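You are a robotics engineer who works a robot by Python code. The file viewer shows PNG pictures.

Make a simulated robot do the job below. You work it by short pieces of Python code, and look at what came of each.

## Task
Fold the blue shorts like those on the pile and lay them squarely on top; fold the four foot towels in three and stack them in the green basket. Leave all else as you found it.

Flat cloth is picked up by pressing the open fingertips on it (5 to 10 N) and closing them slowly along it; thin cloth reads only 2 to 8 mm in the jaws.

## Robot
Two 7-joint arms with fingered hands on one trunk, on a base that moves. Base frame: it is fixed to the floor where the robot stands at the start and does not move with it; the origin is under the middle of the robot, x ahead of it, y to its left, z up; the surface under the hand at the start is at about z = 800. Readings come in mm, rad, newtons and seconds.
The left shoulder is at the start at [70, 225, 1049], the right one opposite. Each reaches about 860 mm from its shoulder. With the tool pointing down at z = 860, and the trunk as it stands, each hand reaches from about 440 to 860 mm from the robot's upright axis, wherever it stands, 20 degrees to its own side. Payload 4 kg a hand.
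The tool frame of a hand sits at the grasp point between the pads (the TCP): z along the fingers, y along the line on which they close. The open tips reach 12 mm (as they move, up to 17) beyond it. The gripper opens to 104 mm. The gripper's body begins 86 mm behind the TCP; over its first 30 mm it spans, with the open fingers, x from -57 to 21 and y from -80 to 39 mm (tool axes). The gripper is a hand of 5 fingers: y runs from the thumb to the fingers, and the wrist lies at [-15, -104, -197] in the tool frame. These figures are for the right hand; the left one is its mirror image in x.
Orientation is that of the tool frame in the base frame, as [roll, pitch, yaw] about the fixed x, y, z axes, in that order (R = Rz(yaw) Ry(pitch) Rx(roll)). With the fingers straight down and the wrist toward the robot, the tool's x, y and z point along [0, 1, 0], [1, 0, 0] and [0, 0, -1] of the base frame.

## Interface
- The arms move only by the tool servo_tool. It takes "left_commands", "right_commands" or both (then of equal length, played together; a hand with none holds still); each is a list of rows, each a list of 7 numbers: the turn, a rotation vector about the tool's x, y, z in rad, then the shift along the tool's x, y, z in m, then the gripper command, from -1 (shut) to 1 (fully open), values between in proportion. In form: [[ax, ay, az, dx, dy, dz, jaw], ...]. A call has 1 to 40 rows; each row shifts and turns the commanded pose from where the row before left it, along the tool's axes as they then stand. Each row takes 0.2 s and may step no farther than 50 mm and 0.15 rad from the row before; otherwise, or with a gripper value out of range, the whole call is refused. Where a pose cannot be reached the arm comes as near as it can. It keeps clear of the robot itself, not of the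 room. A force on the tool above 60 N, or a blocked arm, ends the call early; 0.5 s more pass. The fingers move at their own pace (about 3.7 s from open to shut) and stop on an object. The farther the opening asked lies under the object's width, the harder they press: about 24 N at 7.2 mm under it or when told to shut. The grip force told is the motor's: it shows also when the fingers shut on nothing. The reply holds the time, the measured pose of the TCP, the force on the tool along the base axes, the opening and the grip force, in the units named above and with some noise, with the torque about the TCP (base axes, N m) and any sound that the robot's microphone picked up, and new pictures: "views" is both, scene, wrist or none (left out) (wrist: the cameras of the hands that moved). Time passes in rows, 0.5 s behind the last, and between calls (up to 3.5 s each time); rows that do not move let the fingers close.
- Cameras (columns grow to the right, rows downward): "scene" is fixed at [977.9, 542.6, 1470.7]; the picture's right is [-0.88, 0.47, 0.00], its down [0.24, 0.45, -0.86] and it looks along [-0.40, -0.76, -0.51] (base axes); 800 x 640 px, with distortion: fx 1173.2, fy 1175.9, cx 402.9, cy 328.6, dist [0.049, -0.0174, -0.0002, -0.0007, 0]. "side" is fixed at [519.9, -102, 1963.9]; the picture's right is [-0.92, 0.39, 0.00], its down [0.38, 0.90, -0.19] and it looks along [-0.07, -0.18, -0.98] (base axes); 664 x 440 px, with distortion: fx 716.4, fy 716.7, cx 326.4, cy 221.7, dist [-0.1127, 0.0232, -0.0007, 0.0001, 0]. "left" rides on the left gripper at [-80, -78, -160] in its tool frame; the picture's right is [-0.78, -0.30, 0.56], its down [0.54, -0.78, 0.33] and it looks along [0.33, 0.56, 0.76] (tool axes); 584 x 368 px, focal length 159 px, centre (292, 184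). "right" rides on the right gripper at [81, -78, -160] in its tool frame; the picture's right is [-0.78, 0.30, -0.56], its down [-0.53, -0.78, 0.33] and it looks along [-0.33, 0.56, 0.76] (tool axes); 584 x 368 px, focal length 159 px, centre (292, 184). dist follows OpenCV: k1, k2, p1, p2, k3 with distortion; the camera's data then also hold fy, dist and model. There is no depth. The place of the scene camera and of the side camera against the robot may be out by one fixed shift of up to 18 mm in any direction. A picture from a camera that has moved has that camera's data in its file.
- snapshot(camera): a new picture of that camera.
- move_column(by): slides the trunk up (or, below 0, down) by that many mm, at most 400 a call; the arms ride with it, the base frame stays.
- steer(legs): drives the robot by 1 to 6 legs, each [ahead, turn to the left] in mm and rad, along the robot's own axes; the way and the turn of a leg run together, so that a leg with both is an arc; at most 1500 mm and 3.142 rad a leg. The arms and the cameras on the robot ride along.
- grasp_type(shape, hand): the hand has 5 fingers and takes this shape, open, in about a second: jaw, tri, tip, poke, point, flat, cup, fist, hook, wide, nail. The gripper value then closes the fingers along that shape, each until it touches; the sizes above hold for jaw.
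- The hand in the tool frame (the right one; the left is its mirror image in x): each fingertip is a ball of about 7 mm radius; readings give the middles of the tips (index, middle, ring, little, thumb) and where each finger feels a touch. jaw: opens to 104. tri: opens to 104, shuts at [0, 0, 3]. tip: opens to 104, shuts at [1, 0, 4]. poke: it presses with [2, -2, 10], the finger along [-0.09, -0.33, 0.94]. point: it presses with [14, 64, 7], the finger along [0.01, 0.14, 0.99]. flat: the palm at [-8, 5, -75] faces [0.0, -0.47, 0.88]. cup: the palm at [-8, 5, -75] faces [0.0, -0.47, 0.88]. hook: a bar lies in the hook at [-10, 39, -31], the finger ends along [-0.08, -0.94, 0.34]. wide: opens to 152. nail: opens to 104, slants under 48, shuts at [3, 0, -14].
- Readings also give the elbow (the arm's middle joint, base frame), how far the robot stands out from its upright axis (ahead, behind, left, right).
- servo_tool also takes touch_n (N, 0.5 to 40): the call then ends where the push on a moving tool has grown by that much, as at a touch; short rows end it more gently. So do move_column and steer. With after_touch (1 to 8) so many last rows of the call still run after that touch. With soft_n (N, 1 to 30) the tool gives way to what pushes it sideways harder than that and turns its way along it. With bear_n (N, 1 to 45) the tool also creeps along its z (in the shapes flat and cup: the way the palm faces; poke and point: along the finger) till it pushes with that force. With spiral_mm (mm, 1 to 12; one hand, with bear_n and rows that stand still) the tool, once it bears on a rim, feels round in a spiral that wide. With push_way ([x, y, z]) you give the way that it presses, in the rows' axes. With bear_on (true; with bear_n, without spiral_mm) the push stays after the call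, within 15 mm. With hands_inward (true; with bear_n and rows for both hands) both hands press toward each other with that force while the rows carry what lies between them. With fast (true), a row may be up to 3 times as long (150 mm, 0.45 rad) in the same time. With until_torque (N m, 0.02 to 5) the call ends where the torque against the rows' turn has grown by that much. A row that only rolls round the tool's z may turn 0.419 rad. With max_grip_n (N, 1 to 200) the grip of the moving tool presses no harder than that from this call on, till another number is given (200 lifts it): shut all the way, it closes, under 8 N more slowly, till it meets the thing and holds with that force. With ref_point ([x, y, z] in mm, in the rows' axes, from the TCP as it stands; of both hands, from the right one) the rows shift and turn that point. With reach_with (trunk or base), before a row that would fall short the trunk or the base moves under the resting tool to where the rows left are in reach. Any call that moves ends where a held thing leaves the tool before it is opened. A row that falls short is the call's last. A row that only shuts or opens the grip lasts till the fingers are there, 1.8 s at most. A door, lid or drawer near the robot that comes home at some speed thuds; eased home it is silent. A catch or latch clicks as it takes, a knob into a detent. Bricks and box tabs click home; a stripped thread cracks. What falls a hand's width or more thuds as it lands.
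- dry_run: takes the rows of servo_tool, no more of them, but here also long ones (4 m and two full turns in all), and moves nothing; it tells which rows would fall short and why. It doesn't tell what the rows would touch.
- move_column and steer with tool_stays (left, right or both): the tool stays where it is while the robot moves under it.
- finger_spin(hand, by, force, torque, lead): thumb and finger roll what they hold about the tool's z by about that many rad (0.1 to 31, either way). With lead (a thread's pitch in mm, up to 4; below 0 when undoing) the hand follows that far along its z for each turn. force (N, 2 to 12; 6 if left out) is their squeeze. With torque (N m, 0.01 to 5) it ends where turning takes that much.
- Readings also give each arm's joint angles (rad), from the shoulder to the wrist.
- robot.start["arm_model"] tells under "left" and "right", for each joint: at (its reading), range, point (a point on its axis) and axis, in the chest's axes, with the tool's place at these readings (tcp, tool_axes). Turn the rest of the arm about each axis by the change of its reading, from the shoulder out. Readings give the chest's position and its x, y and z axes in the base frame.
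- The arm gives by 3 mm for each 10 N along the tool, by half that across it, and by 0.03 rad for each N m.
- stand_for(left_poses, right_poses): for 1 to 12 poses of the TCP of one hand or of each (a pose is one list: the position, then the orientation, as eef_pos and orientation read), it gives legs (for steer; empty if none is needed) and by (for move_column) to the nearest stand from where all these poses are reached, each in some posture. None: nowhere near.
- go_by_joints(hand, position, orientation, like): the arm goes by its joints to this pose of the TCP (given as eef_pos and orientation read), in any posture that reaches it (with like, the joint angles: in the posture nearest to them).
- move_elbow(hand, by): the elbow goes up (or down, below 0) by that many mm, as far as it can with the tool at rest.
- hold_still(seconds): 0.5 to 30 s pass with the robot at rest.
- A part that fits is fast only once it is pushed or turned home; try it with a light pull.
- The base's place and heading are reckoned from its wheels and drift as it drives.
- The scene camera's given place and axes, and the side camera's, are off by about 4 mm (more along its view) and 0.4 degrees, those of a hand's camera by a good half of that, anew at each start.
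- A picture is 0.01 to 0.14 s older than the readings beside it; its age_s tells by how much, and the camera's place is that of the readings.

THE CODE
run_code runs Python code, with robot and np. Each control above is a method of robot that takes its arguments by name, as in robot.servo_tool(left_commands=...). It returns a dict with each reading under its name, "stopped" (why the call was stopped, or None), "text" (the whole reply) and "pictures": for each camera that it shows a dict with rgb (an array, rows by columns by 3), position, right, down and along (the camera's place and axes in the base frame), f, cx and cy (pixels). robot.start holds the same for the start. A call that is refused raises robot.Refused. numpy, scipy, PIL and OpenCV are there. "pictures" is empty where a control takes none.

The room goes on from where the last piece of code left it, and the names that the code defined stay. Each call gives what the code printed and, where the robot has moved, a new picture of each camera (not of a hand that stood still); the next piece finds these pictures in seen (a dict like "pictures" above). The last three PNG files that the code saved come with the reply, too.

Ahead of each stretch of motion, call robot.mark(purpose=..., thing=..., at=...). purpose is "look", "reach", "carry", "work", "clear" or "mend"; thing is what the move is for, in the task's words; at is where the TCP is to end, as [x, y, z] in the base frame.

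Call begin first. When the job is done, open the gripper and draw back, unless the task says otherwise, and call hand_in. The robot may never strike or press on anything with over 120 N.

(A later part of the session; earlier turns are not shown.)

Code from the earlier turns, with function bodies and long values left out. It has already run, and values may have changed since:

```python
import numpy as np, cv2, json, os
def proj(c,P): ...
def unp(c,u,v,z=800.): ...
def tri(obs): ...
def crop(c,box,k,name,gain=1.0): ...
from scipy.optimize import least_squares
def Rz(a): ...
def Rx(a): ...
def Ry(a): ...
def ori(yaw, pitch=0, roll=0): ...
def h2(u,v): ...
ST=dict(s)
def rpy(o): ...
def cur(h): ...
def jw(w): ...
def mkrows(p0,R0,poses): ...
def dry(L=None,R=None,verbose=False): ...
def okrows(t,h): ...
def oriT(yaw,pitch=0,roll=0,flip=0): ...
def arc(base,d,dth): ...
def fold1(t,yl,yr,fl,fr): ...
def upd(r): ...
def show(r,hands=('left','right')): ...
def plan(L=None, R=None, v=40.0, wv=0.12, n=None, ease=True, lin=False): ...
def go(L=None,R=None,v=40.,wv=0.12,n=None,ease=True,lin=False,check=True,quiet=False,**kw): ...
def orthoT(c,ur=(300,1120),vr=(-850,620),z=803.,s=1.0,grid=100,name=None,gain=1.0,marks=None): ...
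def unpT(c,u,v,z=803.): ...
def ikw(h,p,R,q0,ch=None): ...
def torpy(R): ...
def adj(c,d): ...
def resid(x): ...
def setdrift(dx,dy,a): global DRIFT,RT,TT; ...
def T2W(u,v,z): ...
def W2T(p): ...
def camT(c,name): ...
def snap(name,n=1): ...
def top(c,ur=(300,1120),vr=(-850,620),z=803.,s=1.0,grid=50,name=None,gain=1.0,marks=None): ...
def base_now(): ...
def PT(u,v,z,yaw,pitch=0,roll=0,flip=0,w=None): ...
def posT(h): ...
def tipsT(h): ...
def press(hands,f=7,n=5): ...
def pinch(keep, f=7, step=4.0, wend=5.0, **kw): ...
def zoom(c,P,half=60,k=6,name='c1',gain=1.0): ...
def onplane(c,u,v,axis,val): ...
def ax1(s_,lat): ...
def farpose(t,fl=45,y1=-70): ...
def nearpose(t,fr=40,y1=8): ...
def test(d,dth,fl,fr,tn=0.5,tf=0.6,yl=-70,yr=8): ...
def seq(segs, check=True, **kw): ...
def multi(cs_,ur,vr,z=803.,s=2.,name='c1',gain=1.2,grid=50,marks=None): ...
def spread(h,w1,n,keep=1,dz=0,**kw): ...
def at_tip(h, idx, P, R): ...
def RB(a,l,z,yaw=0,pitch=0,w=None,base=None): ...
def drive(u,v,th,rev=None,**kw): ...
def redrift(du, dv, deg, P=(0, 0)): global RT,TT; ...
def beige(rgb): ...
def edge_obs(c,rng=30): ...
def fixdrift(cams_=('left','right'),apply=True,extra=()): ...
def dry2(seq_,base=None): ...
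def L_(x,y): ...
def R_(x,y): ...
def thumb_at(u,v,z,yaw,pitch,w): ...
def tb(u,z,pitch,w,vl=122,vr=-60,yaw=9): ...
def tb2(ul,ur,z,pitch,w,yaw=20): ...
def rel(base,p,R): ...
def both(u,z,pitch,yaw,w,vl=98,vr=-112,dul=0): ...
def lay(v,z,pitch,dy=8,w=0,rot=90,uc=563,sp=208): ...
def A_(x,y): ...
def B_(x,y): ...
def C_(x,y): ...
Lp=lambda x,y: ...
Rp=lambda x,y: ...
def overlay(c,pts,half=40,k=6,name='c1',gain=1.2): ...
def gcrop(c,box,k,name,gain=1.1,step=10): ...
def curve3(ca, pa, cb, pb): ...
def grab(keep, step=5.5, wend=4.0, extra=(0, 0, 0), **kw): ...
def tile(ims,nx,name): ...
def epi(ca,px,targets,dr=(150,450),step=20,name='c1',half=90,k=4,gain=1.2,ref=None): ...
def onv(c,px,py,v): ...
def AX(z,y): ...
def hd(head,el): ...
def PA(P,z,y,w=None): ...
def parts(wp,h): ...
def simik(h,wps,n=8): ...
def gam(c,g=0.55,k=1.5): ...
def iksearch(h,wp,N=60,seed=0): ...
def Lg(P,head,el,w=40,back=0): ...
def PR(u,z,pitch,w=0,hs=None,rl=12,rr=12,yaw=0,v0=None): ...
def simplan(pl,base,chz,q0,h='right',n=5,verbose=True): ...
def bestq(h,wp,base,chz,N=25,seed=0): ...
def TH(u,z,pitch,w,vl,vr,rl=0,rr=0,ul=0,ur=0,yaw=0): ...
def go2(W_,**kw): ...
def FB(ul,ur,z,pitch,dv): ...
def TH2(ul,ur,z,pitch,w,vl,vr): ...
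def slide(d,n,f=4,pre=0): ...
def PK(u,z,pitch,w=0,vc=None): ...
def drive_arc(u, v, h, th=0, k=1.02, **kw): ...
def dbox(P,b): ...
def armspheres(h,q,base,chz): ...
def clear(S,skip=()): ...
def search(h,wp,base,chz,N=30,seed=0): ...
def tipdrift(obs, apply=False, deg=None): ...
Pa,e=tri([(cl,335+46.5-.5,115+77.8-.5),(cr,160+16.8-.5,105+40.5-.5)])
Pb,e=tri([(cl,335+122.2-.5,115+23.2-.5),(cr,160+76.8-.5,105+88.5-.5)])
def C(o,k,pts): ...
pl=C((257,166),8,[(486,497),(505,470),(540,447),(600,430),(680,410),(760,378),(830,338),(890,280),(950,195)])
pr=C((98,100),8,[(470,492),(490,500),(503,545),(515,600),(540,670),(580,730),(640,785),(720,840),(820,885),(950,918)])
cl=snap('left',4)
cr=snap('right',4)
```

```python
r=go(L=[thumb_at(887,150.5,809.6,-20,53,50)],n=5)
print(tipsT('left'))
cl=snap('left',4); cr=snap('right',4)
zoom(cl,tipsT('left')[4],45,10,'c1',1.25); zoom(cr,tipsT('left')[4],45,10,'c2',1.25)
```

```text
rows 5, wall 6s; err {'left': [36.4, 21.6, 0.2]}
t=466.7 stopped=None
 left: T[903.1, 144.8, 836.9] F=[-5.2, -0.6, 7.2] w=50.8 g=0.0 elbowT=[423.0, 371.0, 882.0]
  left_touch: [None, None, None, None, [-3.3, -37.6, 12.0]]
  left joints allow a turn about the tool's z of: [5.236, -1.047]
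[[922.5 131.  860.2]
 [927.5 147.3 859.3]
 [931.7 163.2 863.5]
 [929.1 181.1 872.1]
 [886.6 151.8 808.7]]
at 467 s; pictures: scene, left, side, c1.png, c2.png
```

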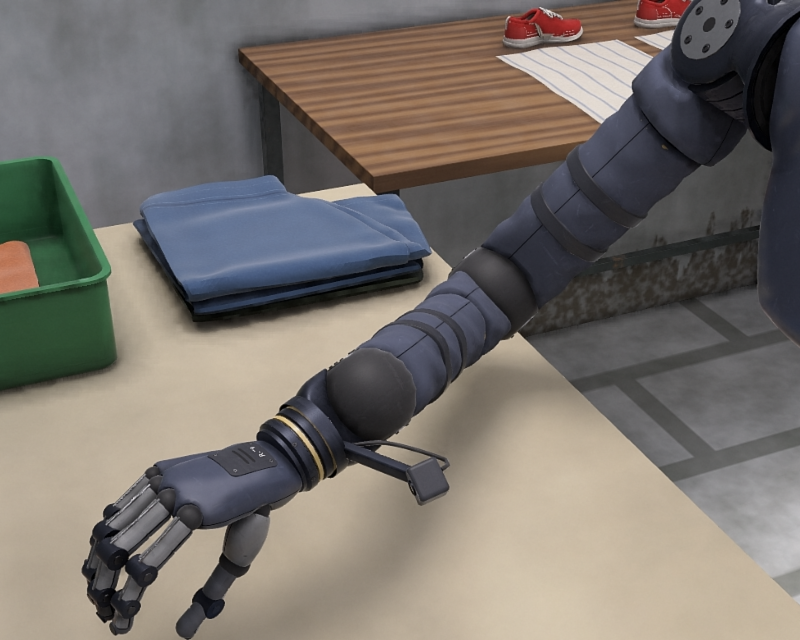

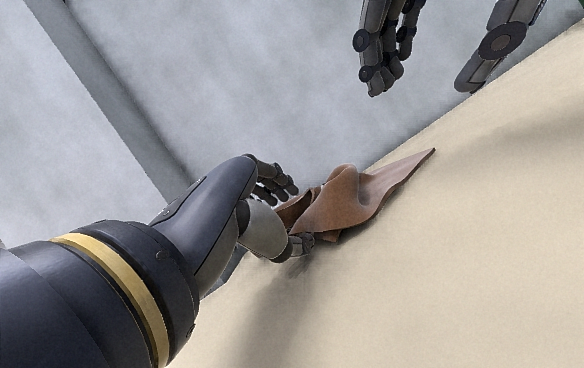

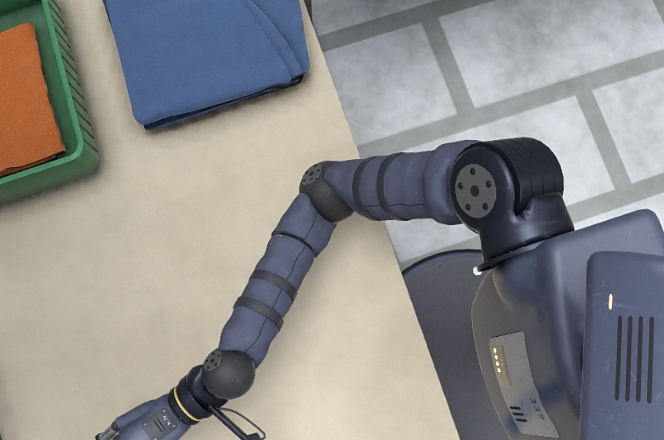

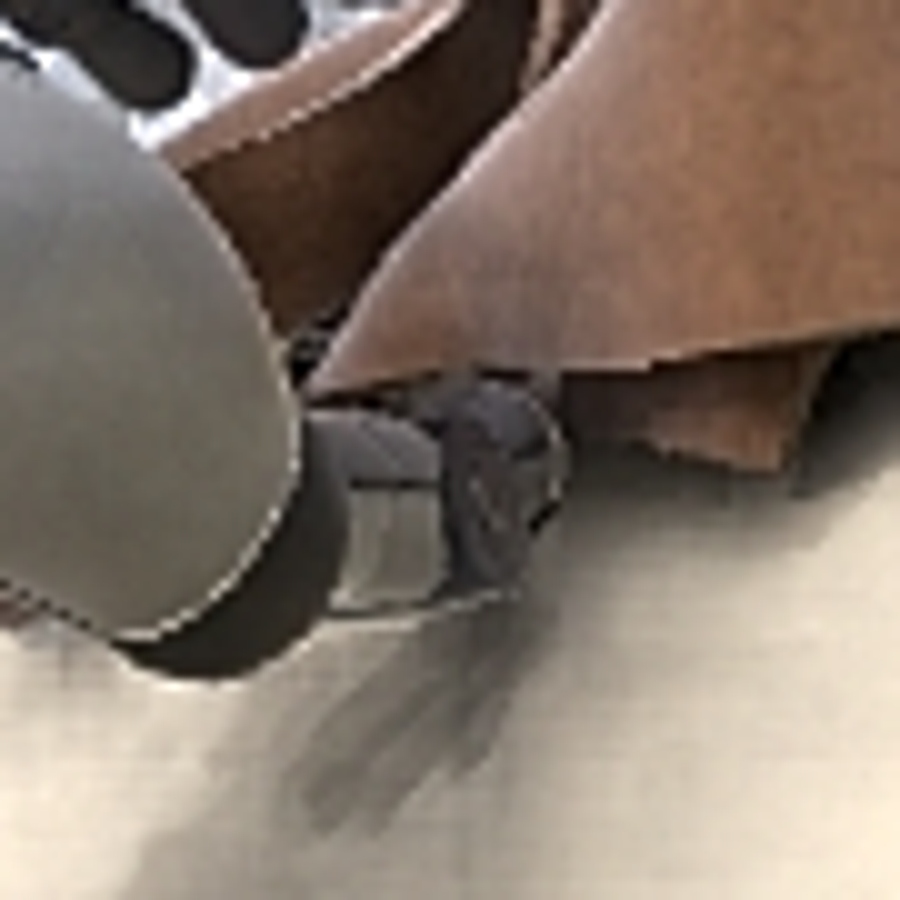

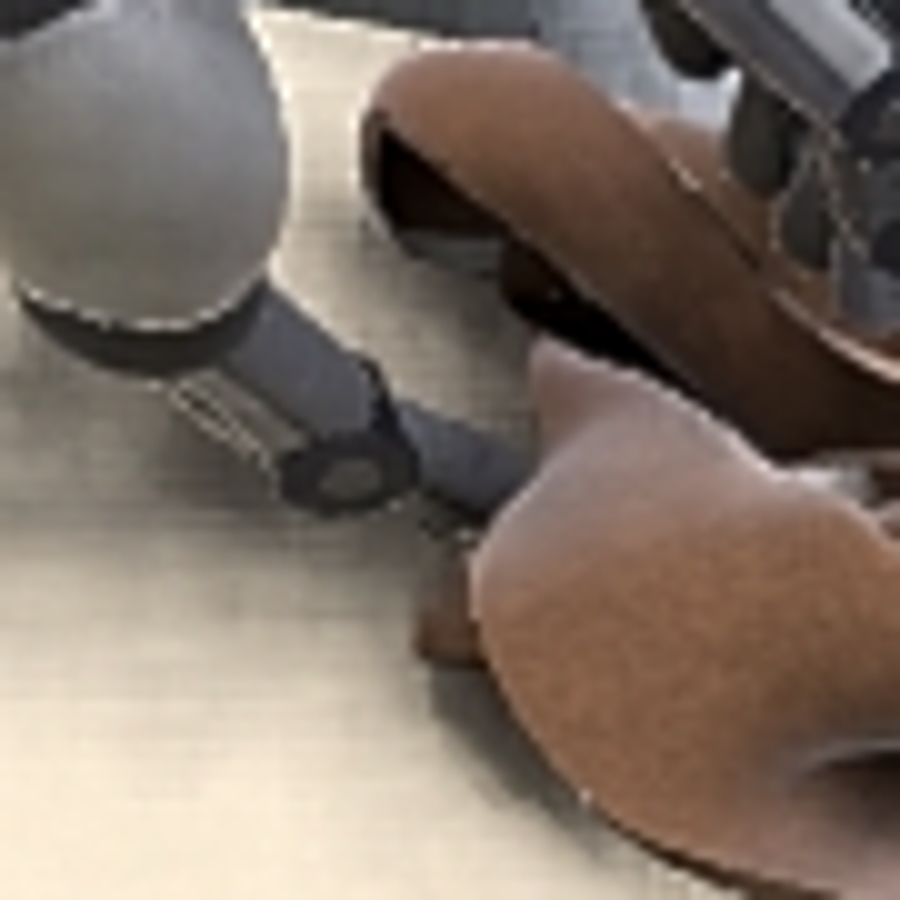

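```python
th_=tipsT('left')[4]
ol=proj(cl,th_).astype(int)-45; orr=proj(cr,th_).astype(int)-45
print(tri([(cl,*C(ol,10,[(303,395)])[0]),(cr,*C(orr,10,[(543,338)])[0])]))
print('long edge'); print(curve3(cl,C(ol,10,[(330,360),(390,255),(440,195),(520,110),(570,50)]),cr,C(orr,10,[(543,338),(620,365),(690,405),(770,465),(850,510),(900,545)])))
print('short edge'); print(curve3(cl,C(ol,10,[(380,385),(470,368),(560,368),(650,362),(780,345),(890,325)]),cr,C(orr,10,[(530,380),(540,450),(510,495),(478,550),(475,620),(510,720),(580,800),(680,860),(800,895)])))
print('lower layer',tri([(cl,*C(ol,10,[(780,468)])[0]),(cr,*C(orr,10,[(420,655)])[0])]))
print(th_)
```

```text
(array([912.90992742, 167.02019011, 818.36813965]), [array([-0.1, -0.1]), array([-0. ,  0.1])])
long edge
[[917.5 162.4 818.8   0.   22. ]
 [903.  146.8 828.8   0.   44. ]
 [899.1 137.5 832.2   0.   66. ]
 [892.7 124.2 836.3   0.   98. ]
 [886.  116.  839.9   0.  114. ]]
short edge
[[899.5 156.2 817.5   0.    3. ]
 [890.9 145.4 815.7   0.   19. ]
 [875.  136.2 815.3   0.   37. ]
 [861.7 128.2 815.4   0.   53. ]
 [852.2 117.8 813.5   0.2  74. ]
 [848.4 109.3 811.1   0.   92. ]]
lower layer (array([854.95944174, 123.78145338, 802.79426636]), [array([0.4, 0.2]), array([ 0.1, -0.3])])
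[886.6 151.8 808.7]
at 467 s; pictures: none, as the robot has not moved
```

```python
r=grab({'left':-1},extra=(3,-3,2))
print(tipsT('left'))
cl=snap('left',4); cr=snap('right',4)
zoom(cl,tipsT('left')[4],45,10,'c1',1.25); zoom(cr,tipsT('left')[4],45,10,'c2',1.25)
```

```text
t=469.3 stopped=None
 left: T[894.1, 146.5, 818.1] F=[-1.8, -0.3, 4.8] w=7.6 g=23.6 elbowT=[404.0, 353.0, 867.0]
  left joints allow a turn about the tool's z of: [5.061, -1.047]
  the left forearm leant on something, up to 10 N: 
wall 14
[[903.  137.7 825.4]
 [905.4 154.  824.4]
 [906.3 171.  822.8]
 [904.1 187.1 831.9]
 [891.5 145.2 818.6]]
at 469 s; pictures: scene, left, side, c1.png, c2.png
```

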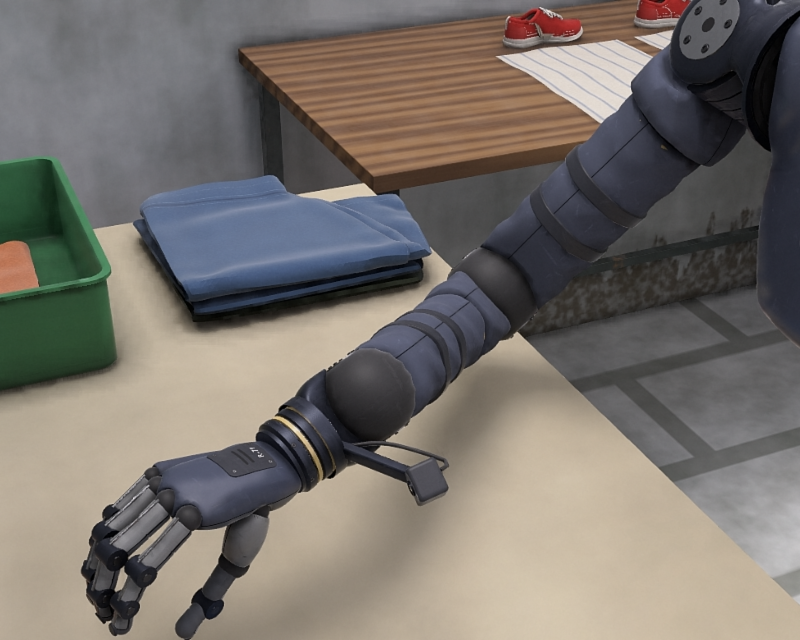

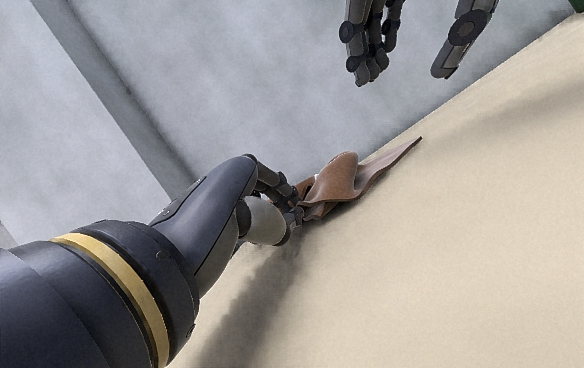

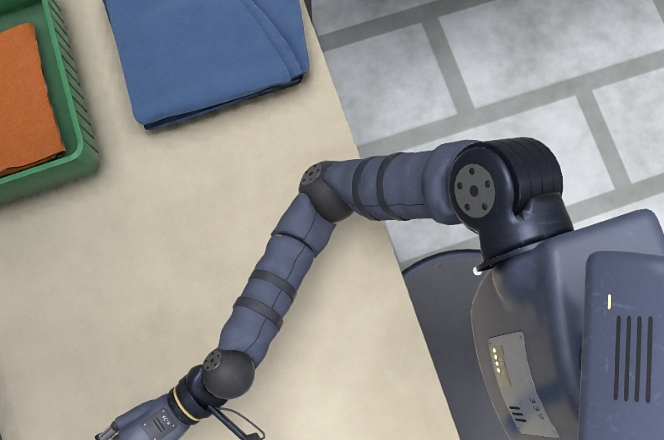

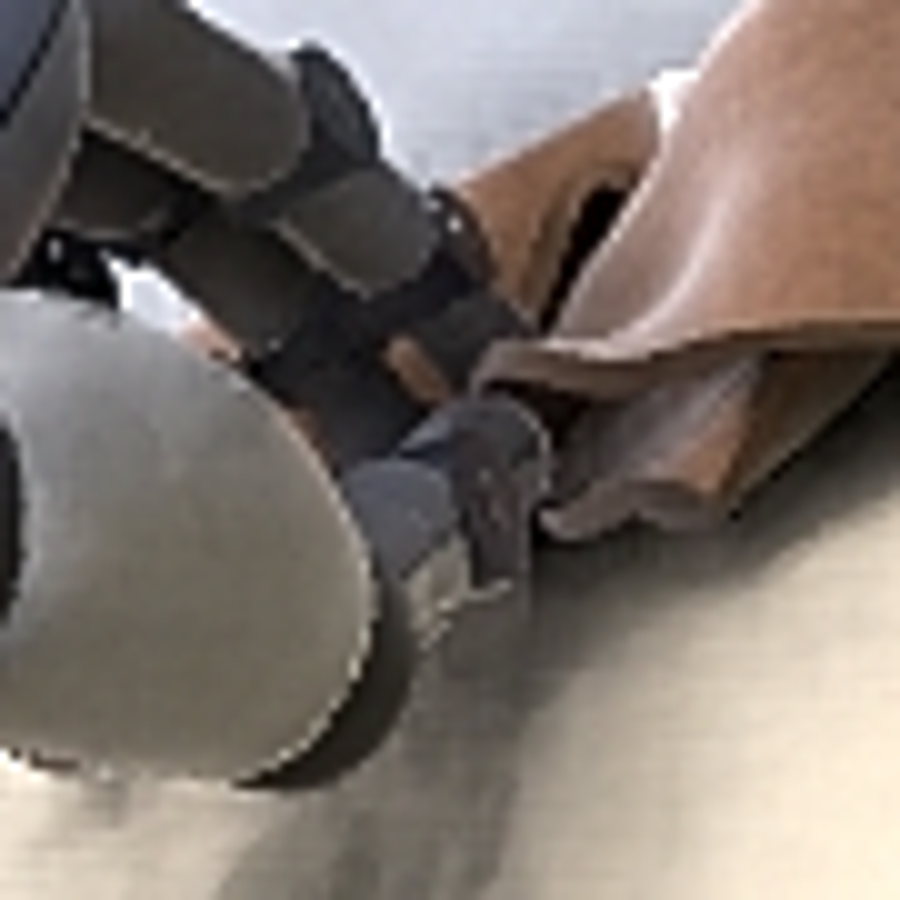

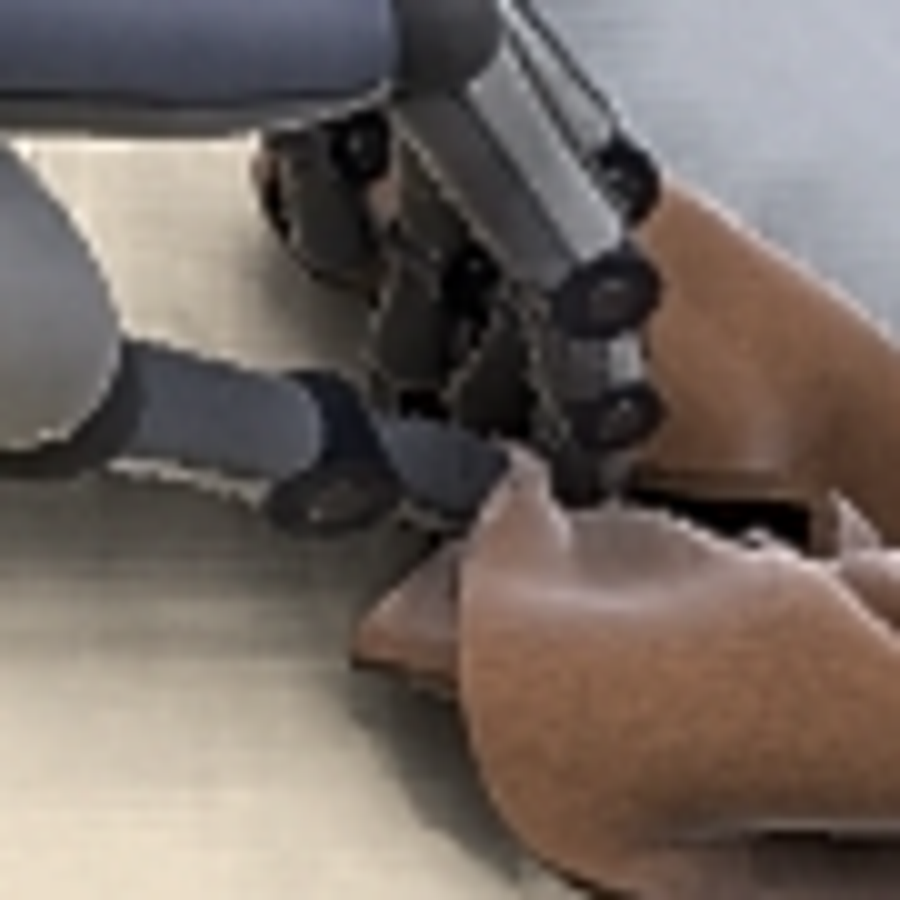

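```python
robot.mark(purpose='work',thing='brown foot towel, lift left corner',at=T2W(862,125,930).round().tolist())
r=go(L=[PT(888,145,850,-20,45,w=0),PT(862,125,930,-18,33,w=0)],v=22)
cl=snap('left',4); cr=snap('right',4)
crop(cl,(230,90,470,330),4,'c1',1.25); crop(cr,(90,40,330,280),4,'c2',1.25)
```

```text
rows 8, wall 8s; err {'left': [36.5, 21.7, 0.0]}
t=471.4 stopped=None
 left: T[862.0, 125.3, 930.0] F=[-1.4, -1.4, -1.6] w=4.4 g=23.7 elbowT=[507.0, 457.0, 1025.0]
  left joints allow a turn about the tool's z of: [0.698, -2.269]
  the left forearm leant on something, up to 10 N:
at 471 s; pictures: scene, left, side, c1.png, c2.png
```

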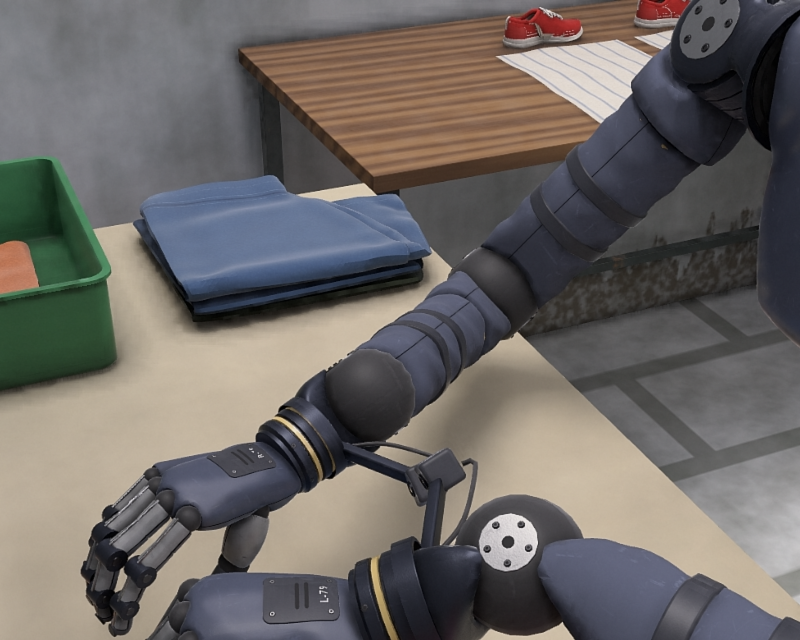

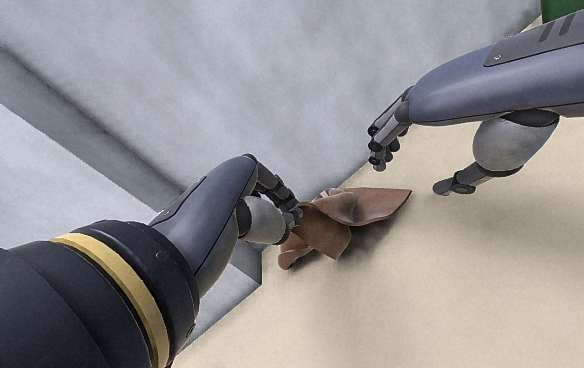

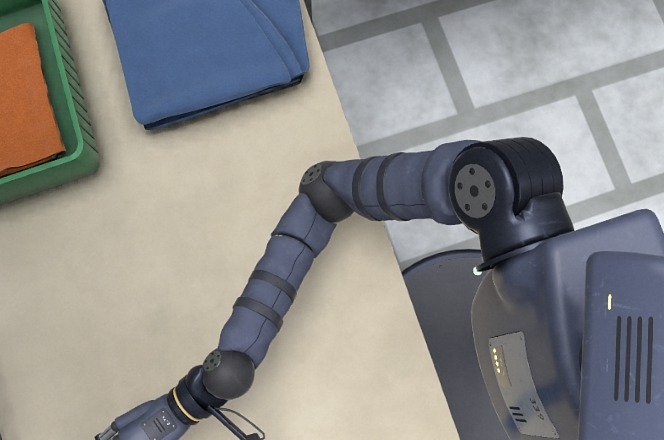

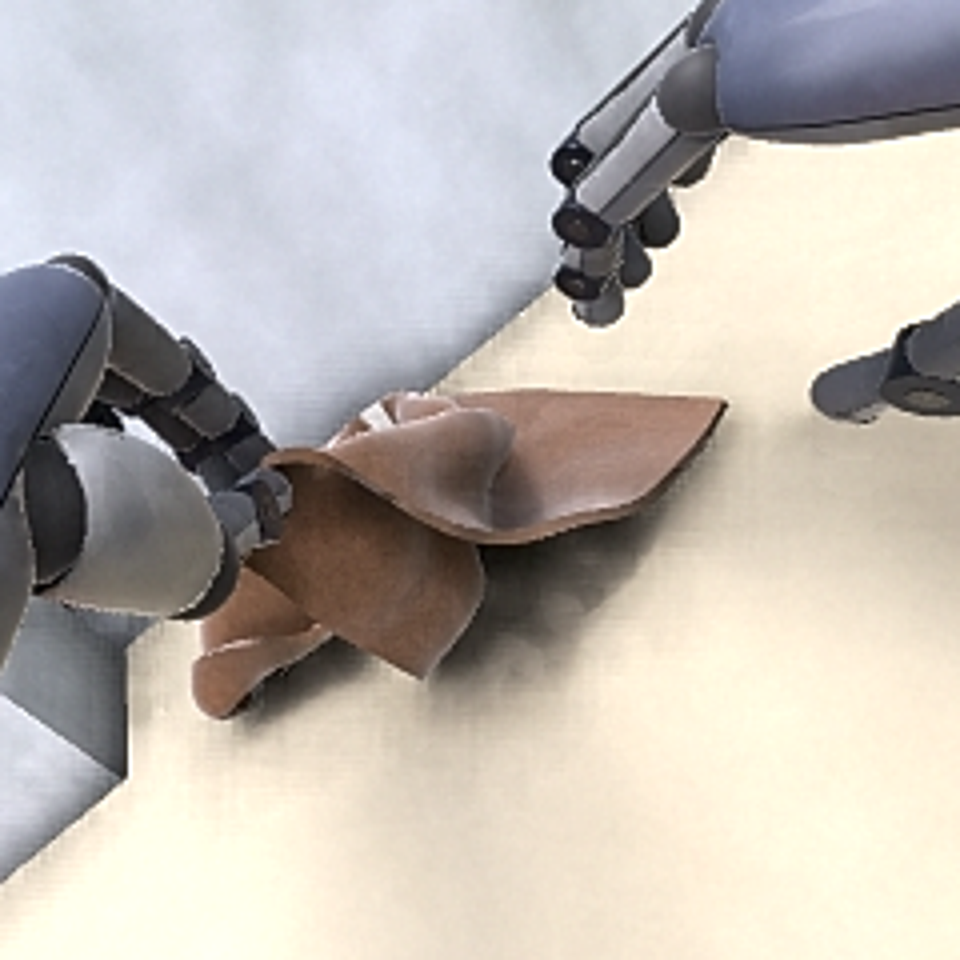

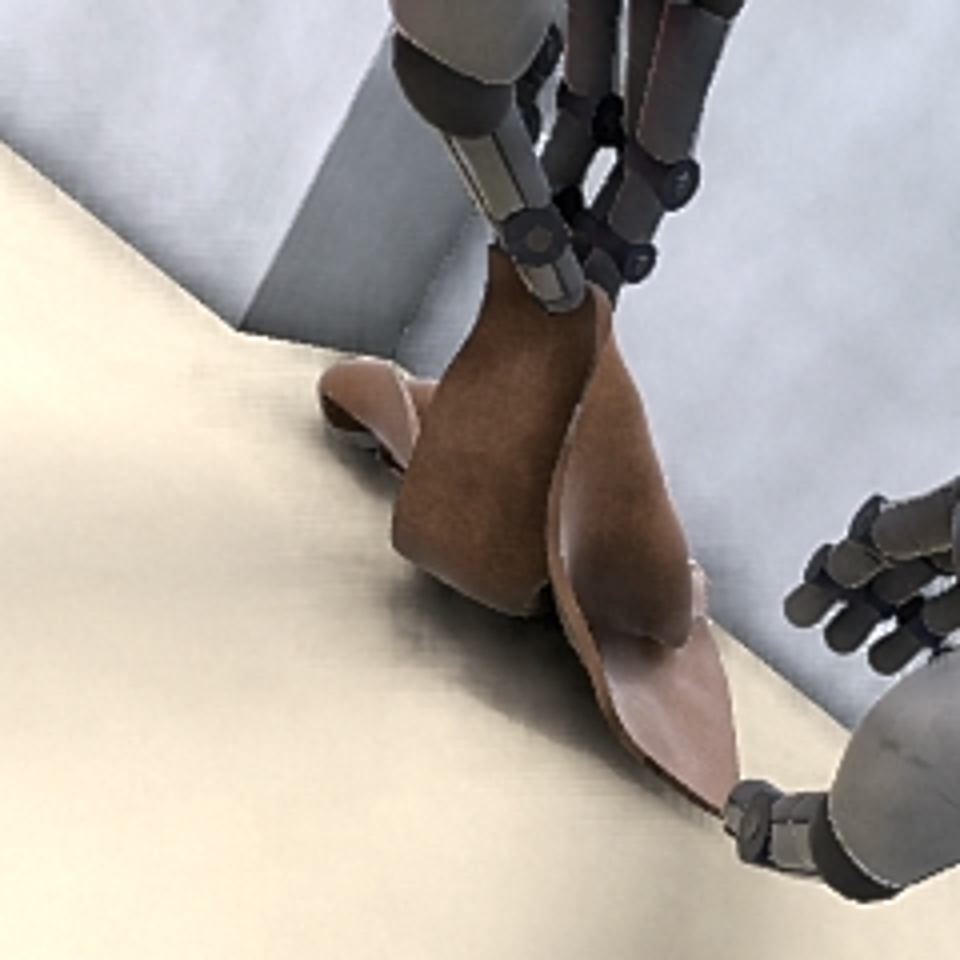

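```python
pl=C((230,90),4,[(300,452),(345,472),(400,508),(460,536),(510,541),(570,525),(640,503),(685,457),(724,404)])
pr=C((90,40),4,[(592,290),(602,320),(585,385),(562,455),(551,520),(555,580),(575,635),(600,695),(625,740),(665,778),(720,818),(735,828)])
print(curve3(cl,pl,cr,pr))
print('B on table',unp(cl,*pl[-1],804).round(1))
print('long edge on table',[unp(cl,*p,805).round(1).tolist() for p in C((230,90),4,[(640,396),(540,390),(470,394)])])
print('corner A',tipsT('left'))
for e in (150,200,300):
    pass
print(ST['right_joint angles'],ST['right_elbow'])
```

```text
[[866.6 108.3 928.7   2.5  10. ]
 [852.4 100.6 923.    0.   18. ]
 [857.1  95.2 897.7   0.   46. ]
 [857.6  86.5 874.2   0.   72. ]
 [836.3  77.5 880.5   0.   75. ]
 [799.3  69.9 909.8   0.   53. ]
 [776.6  63.4 927.5   0.   33. ]
 [896.5  -8.1 796.6   0.  179. ]
 [903.7 -36.2 795.3   3.1 199. ]]
B on table [897.7 -33.5 804. ]
long edge on table [[930.3, -21.9, 805.0], [980.4, -2.7, 805.0], [1020.0, 19.4, 805.0]]
corner A [[873.9 120.6 934.4]
 [874.8 133.7 931.2]
 [873.3 149.8 932. ]
 [873.6 167.1 943.7]
 [860.4 125.7 930.1]]
[0.56, 0.393, -0.799, 1.717, -0.133, -0.684, 0.799] [382.0, -336.0, 902.0]
at 471 s; pictures: none, as the robot has not moved
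```

```python
from scipy.interpolate import CubicSpline
def seg_d(P,poly):
    poly=np.array(poly,float); a,b=poly[:-1],poly[1:]; d=b-a
    t=np.clip(((P[:,None]-a)*d).sum(-1)/(d*d).sum(-1),0,1); return np.linalg.norm(P[:,None]-(a+t[...,None]*d),axis=-1).min(1)
def fitedge(obs,P0,P1,L,n=11,init=None,sm=0.15):
    P0,P1=np.array(P0,float),np.array(P1,float)
    X0=np.linspace(P0,P1,n) if init is None else init
    def res(x):
        X=x.reshape(-1,3); Q=CubicSpline(np.arange(n),X)(np.linspace(0,n-1,60))
        r=[seg_d(np.array(p),proj(c,Q)) for c,p in obs]
        sl=np.linalg.norm(np.diff(X,axis=0),axis=1)
        return np.r_[np.concatenate(r),(sl-sl.mean())*0.5,(sl.sum()-L)/10,np.diff(X,2,axis=0).ravel()*sm,(X[0]-P0)/3,(X[-1]-P1)/1,np.minimum(X[:,2]-803,0)]
    s=least_squares(res,X0.ravel()); X=s.x.reshape(-1,3); print('cost',round(s.cost,1),'len',np.linalg.norm(np.diff(X,axis=0),axis=1).sum().round()); return X
init=np.array([[866,115,930],[858,102,915],[857,94,895],[857,86,874],[858,75,855],[860,62,838],[865,48,822],[872,30,810],[880,10,805],[889,-12,804],[898,-34,804.]])
X=fitedge([(cl,pl),(cr,pr[:-1])],(866,113,930),(898,-34,804),225,init=init); print(X.round(1))
```

```text
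cost 10.7 len 225.0
[[865.3 115.2 933.4]
 [861.1 101.  917.6]
 [857.2  95.2 895.8]
 [859.1  87.5 874.6]
 [864.7  78.  854.9]
 [871.7  64.2 838.3]
 [877.9  47.8 824.1]
 [880.9  29.7 810.8]
 [886.3   8.8 804.9]
 [889.4 -13.6 802.6]
 [897.9 -34.1 803.8]]
at 471 s; pictures: none, as the robot has not moved
```

```python
r=upd(robot.move_column(by=55)); show(r)
cl=snap('left',4); cr=snap('right',4)
crop(cl,(230,120,430,320),5,'c1',1.25); crop(cr,(130,80,330,280),5,'c2',1.25)
```

```text
t=472.7 stopped=None
 left: T[862.2, 124.4, 983.9] F=[-2.4, -1.4, 0.5] w=4.4 g=24.0 elbowT=[507.0, 456.0, 1078.0]
 right: T[845.7, -6.0, 934.4] F=[-1.1, -0.4, -1.0] w=48.8 g=0.1 elbowT=[434.0, -294.0, 955.0]
at 473 s; pictures: scene, right, left, side, c1.png, c2.png
```

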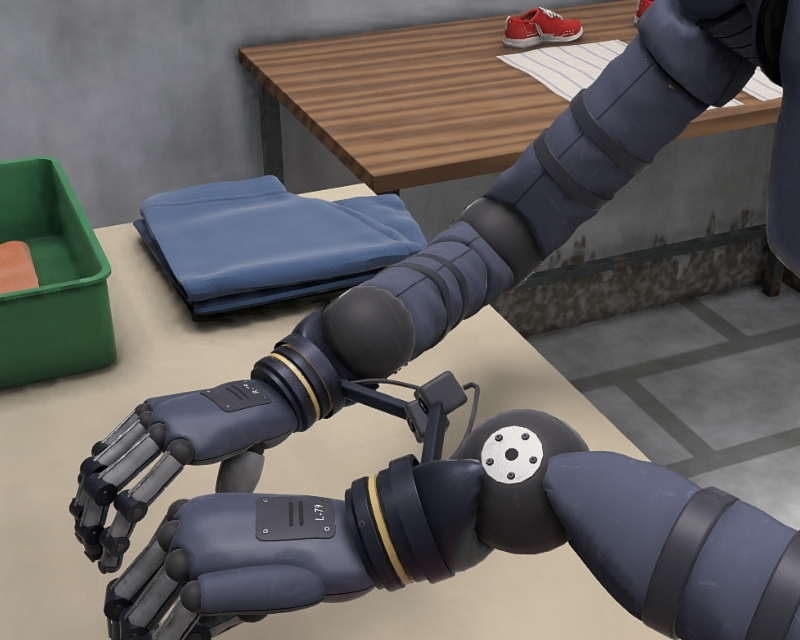

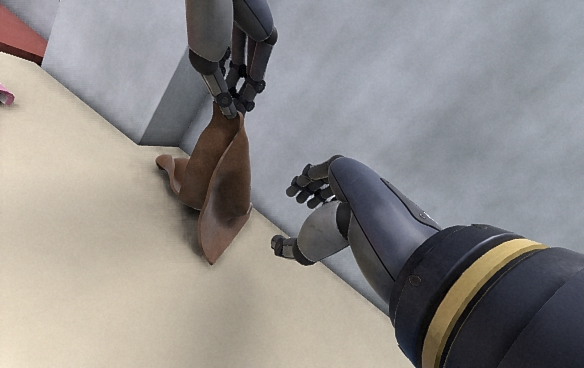

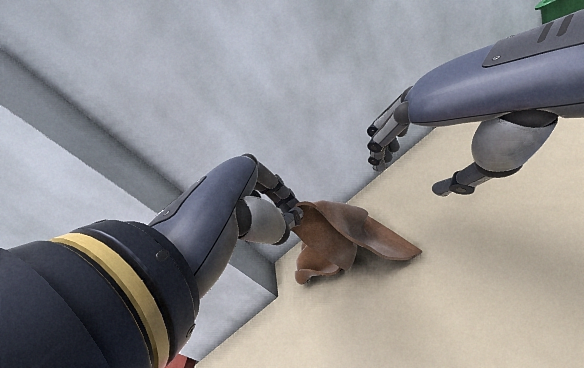

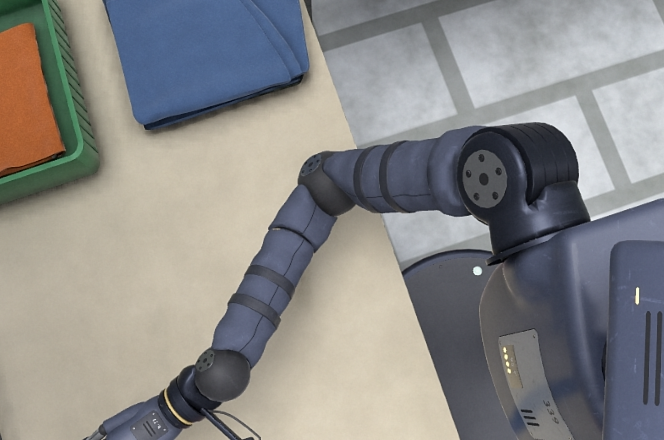

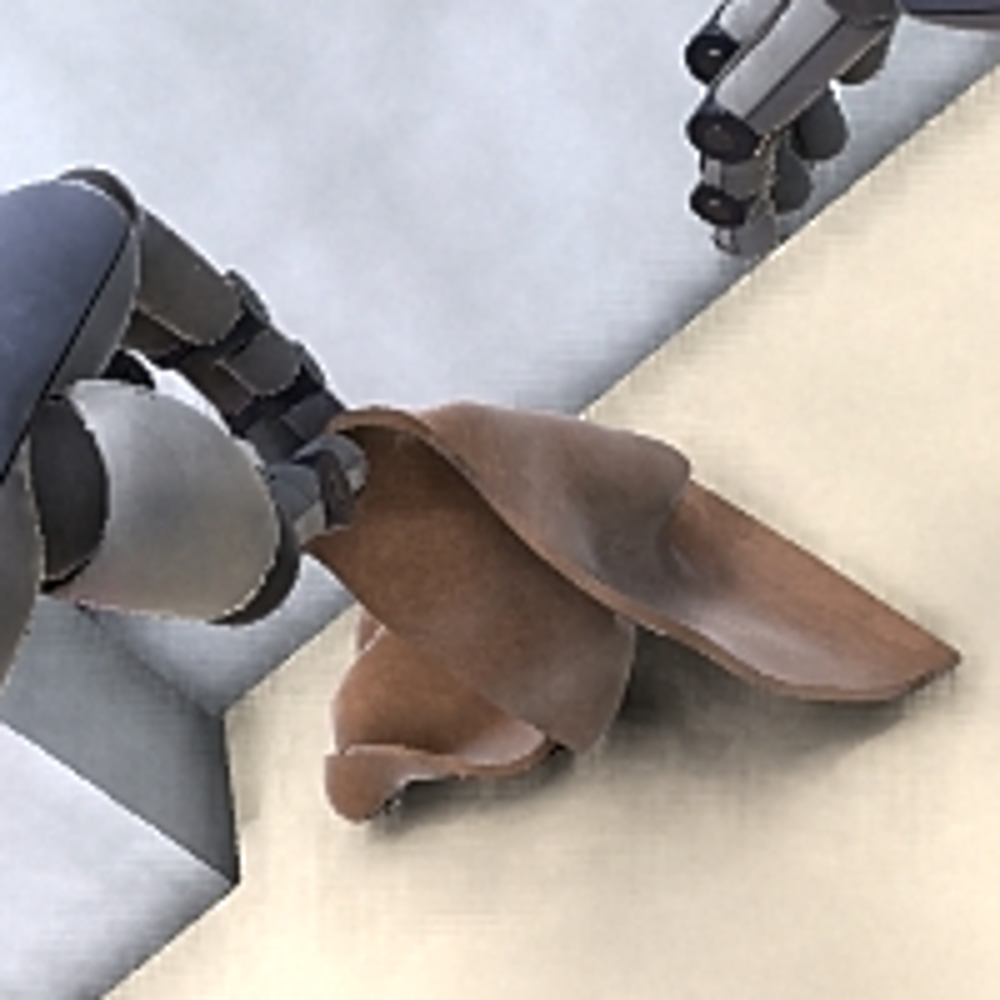

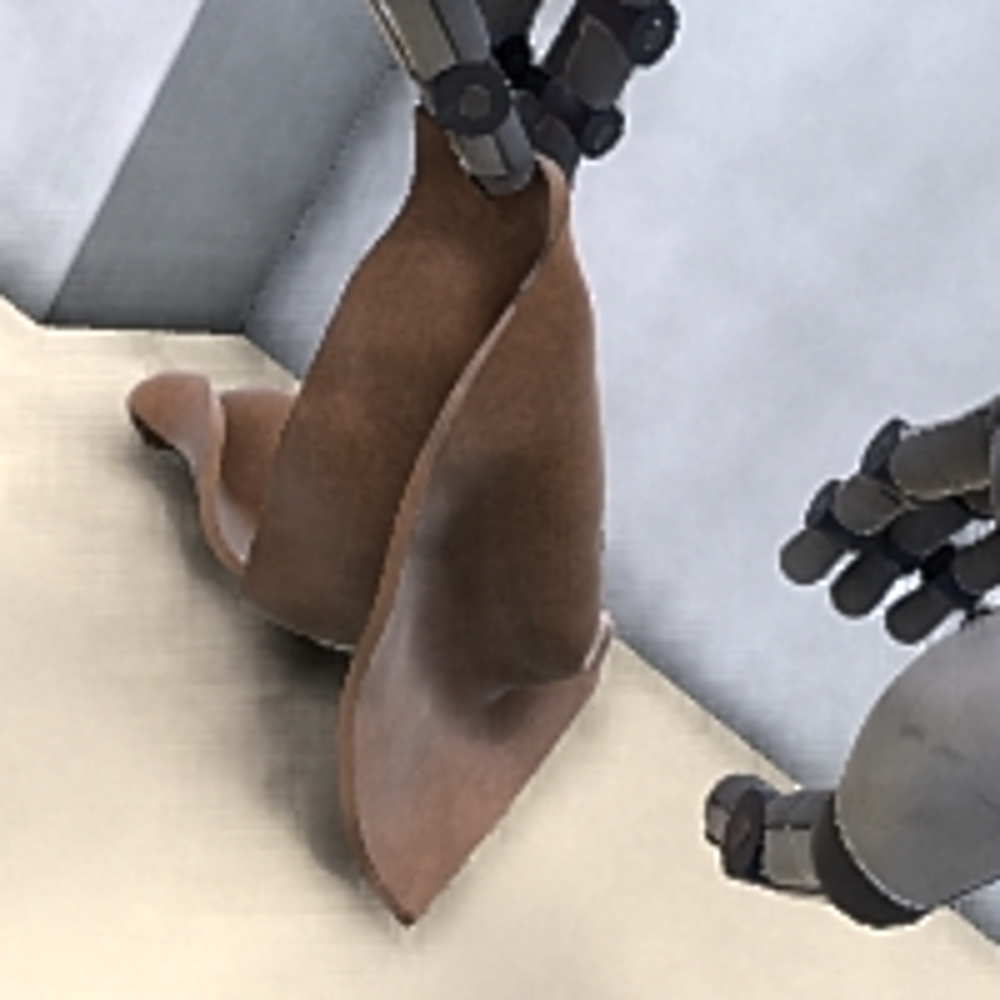

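```python
pl=C((230,120),5,[(385,415),(430,435),(480,490),(530,548),(600,597),(680,636),(760,682),(830,696),(890,694),(960,657)])
pr=C((130,80),5,[(545,165),(558,210),(530,280),(480,355),(430,445),(395,540),(365,640),(345,715),(350,810),(365,875),(408,924)])
Bl=unp(cl,*pl[-1],804); Br=unp(cr,*pr[-1],804); print(Bl.round(1),Br.round(1),tri([(cl,*pl[-1]),(cr,*pr[-1])]))
B_=(Bl+Br)/2
init=np.linspace([866,113,984],B_,11); init[1:-1,2]-=15; init[1:-1,1]+=10; init[:,2]=np.maximum(init[:,2],804)
X=fitedge([(cl,pl),(cr,pr)],(866,113,984),B_,228,init=init); print(X.round(1))
print('long edge',[unp(cr,*p,806).round(1).tolist() for p in C((130,80),5,[(470,850),(530,770),(595,690)])],[unp(cl,*p,806).round(1).tolist() for p in C((230,120),5,[(880,600),(780,535),(690,482)])])
print(curve3(cl,C((230,120),5,[(920,627),(880,600),(780,535),(690,482)]),cr,C((130,80),5,[(408,924),(470,850),(530,770),(595,690),(610,630)])))
```

```text
[850.5  23.5 804. ] [847.1  25.2 804. ] (array([849.66199576,  24.38628919, 802.93521543]), [array([0.3, 1.1]), array([ 1.2, -0.4])])
cost 9.9 len 218.0
[[865.5 114.1 987.8]
 [861.2 100.  972.8]
 [857.1  99.1 951.4]
 [855.4  98.  929.7]
 [852.2  93.4 908.5]
 [848.9  85.9 888.1]
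 [845.8  78.8 867.6]
 [843.2  70.3 847.6]
 [842.9  57.2 830.1]
 [842.5  42.1 814.1]
 [849.   24.1 803.9]]
long edge [[878.2, 26.1, 806.0], [924.4, 29.3, 806.0], [993.4, 32.3, 806.0]] [[876.9, 24.0, 806.0], [919.1, 26.0, 806.0], [967.4, 30.3, 806.0]]
[[858.4  25.4 813.    0.1  34. ]
 [872.1  25.8 813.    0.   55. ]
 [910.8  28.5 815.8   0.  107. ]
 [964.8  31.  808.5   0.  147. ]]
at 473 s; pictures: none, as the robot has not moved
```

```python
def THo(u,v,z,yaw,pitch,w,roll=0,flip=0):
    R=oriT(yaw,pitch,roll,flip); return (T2W(u,v,z)-R@np.array([0,-(w/2+7),2.5]),R,w)
print(tri([(cl,*C((230,120),5,[(688,470)])[0]),(cr,*C((130,80),5,[(590,668)])[0])]))
robot.mark(purpose='reach',thing='brown foot towel, right near corner',at=T2W(880,48,830).round().tolist())
r=go(R=[THo(808,25,850,8,46,44,flip=10),THo(822,57,812,5,49,42,flip=20),THo(864,56,811,5,49,42,flip=20)],v=17)
print(tipsT('right'))
cl=snap('left',4); cr=snap('right',4)
zoom(cl,tipsT('right')[4],45,10,'c1',1.25); zoom(cr,tipsT('right')[4],45,10,'c2',1.25)
```

```text
(array([928.84849835,  36.52450981, 850.33890432]), [array([ 0. , -0.8]), array([-0.8,  0.1])])
rows 12, wall 10s; err {'right': [36.5, 21.9, 1.2]}
t=475.8 stopped=None
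 right: T[880.5, 50.0, 834.1] F=[-2.7, 0.1, -2.3] w=42.0 g=0.0 elbowT=[406.0, -164.0, 915.0]
  right joints allow a turn about the tool's z of: [0.175, -2.443]
[[901.8  51.  854. ]
 [903.2  34.8 848.9]
 [902.8  18.4 845. ]
 [894.8   1.5 849. ]
 [863.4  56.5 811.7]]
at 476 s; pictures: scene, right, side, c1.png, c2.png
```

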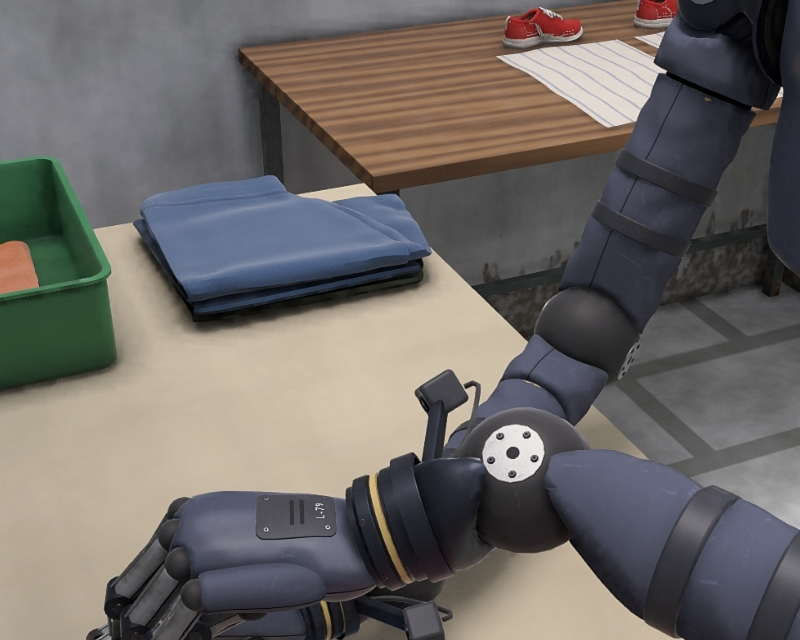

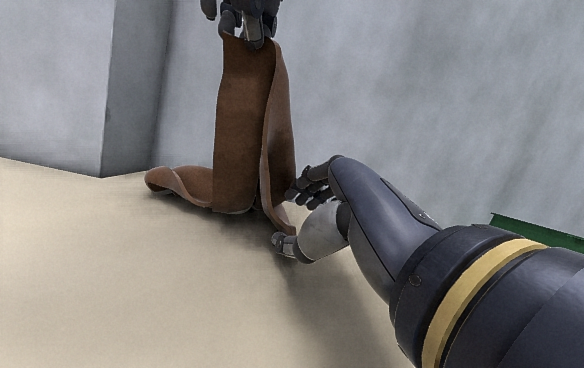

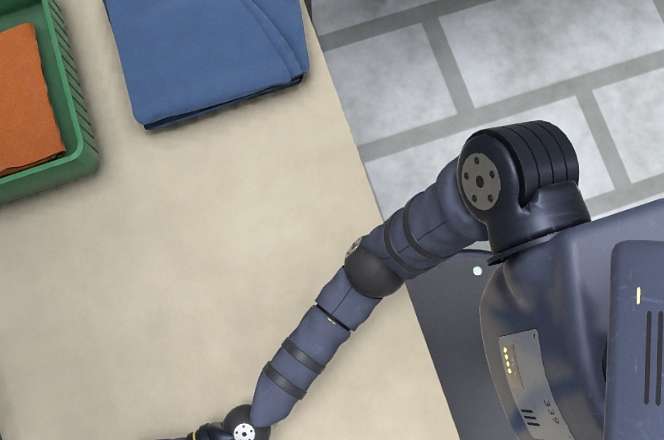

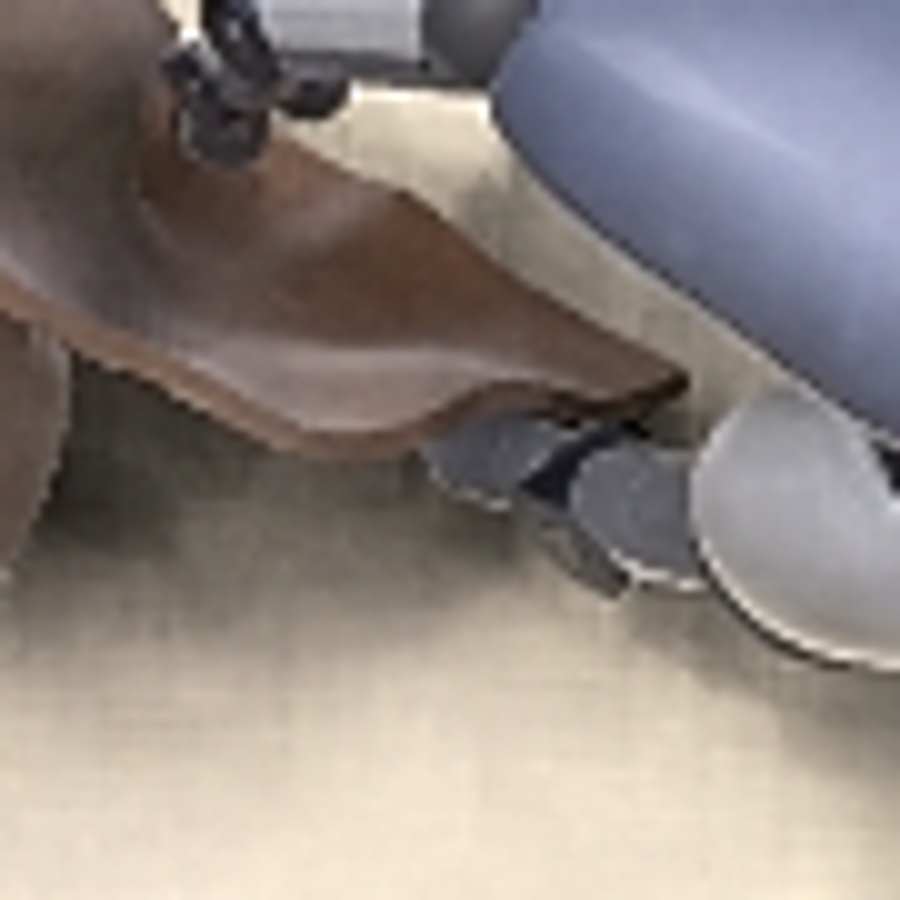

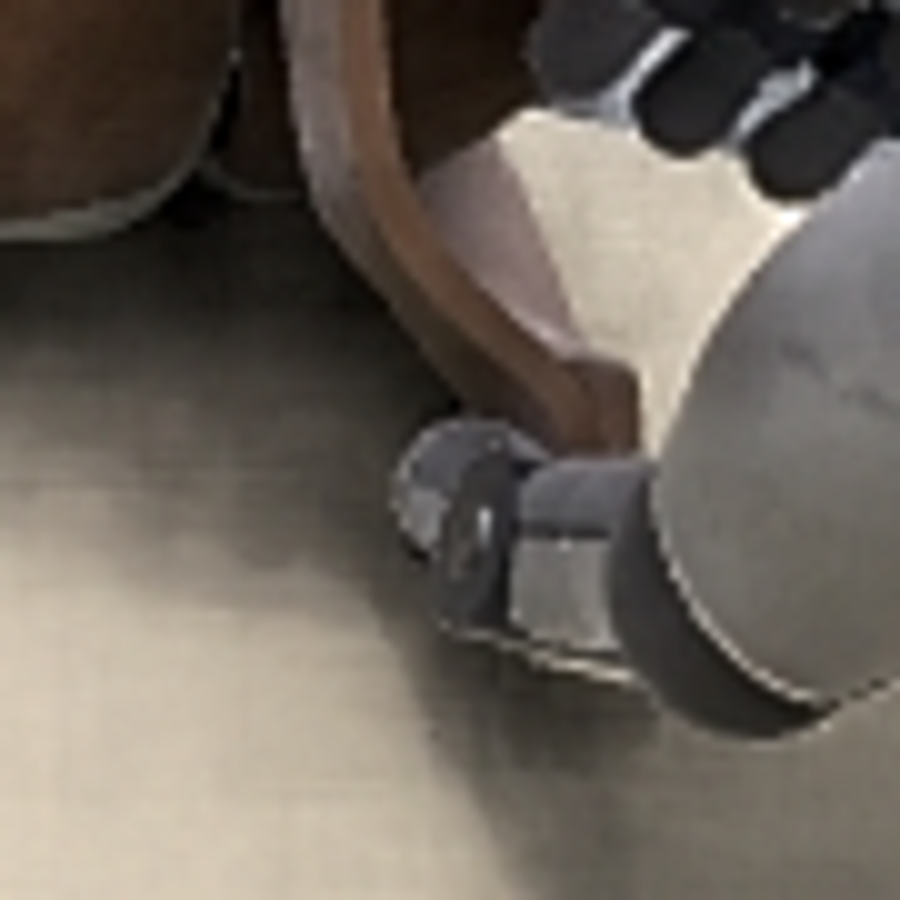

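```python
ol=proj(cl,tipsT('right')[4]).astype(int)-45
print([unp(cl,*p,z).round(1).tolist() for p in C(ol,10,[(688,380),(520,290),(410,195)]) for z in (804,812)])
r=grab({'right':-1},extra=(5,-4,6))
print(tipsT('right'))
cl=snap('left',4); cr=snap('right',4)
zoom(cl,tipsT('right')[4],45,10,'c1',1.25); zoom(cr,tipsT('right')[4],45,10,'c2',1.25)
```

```text
[[857.4, 22.3, 804.0], [852.6, 24.4, 812.0], [884.5, 26.3, 804.0], [878.8, 28.4, 812.0], [911.1, 24.0, 804.0], [904.7, 26.1, 812.0]]
t=478.1 stopped=None
 right: T[872.9, 50.1, 825.9] F=[-1.6, -0.8, -0.3] w=0.0 g=0.0 elbowT=[401.0, -167.0, 913.0]
  right joints allow a turn about the tool's z of: [0.175, -2.443]
wall 8
[[880.4  55.5 829.6]
 [878.9  40.9 821.1]
 [877.   23.3 819.3]
 [869.6   6.7 819.5]
 [867.4  53.  815.7]]
at 479 s; pictures: scene, right, side, c1.png, c2.png
```

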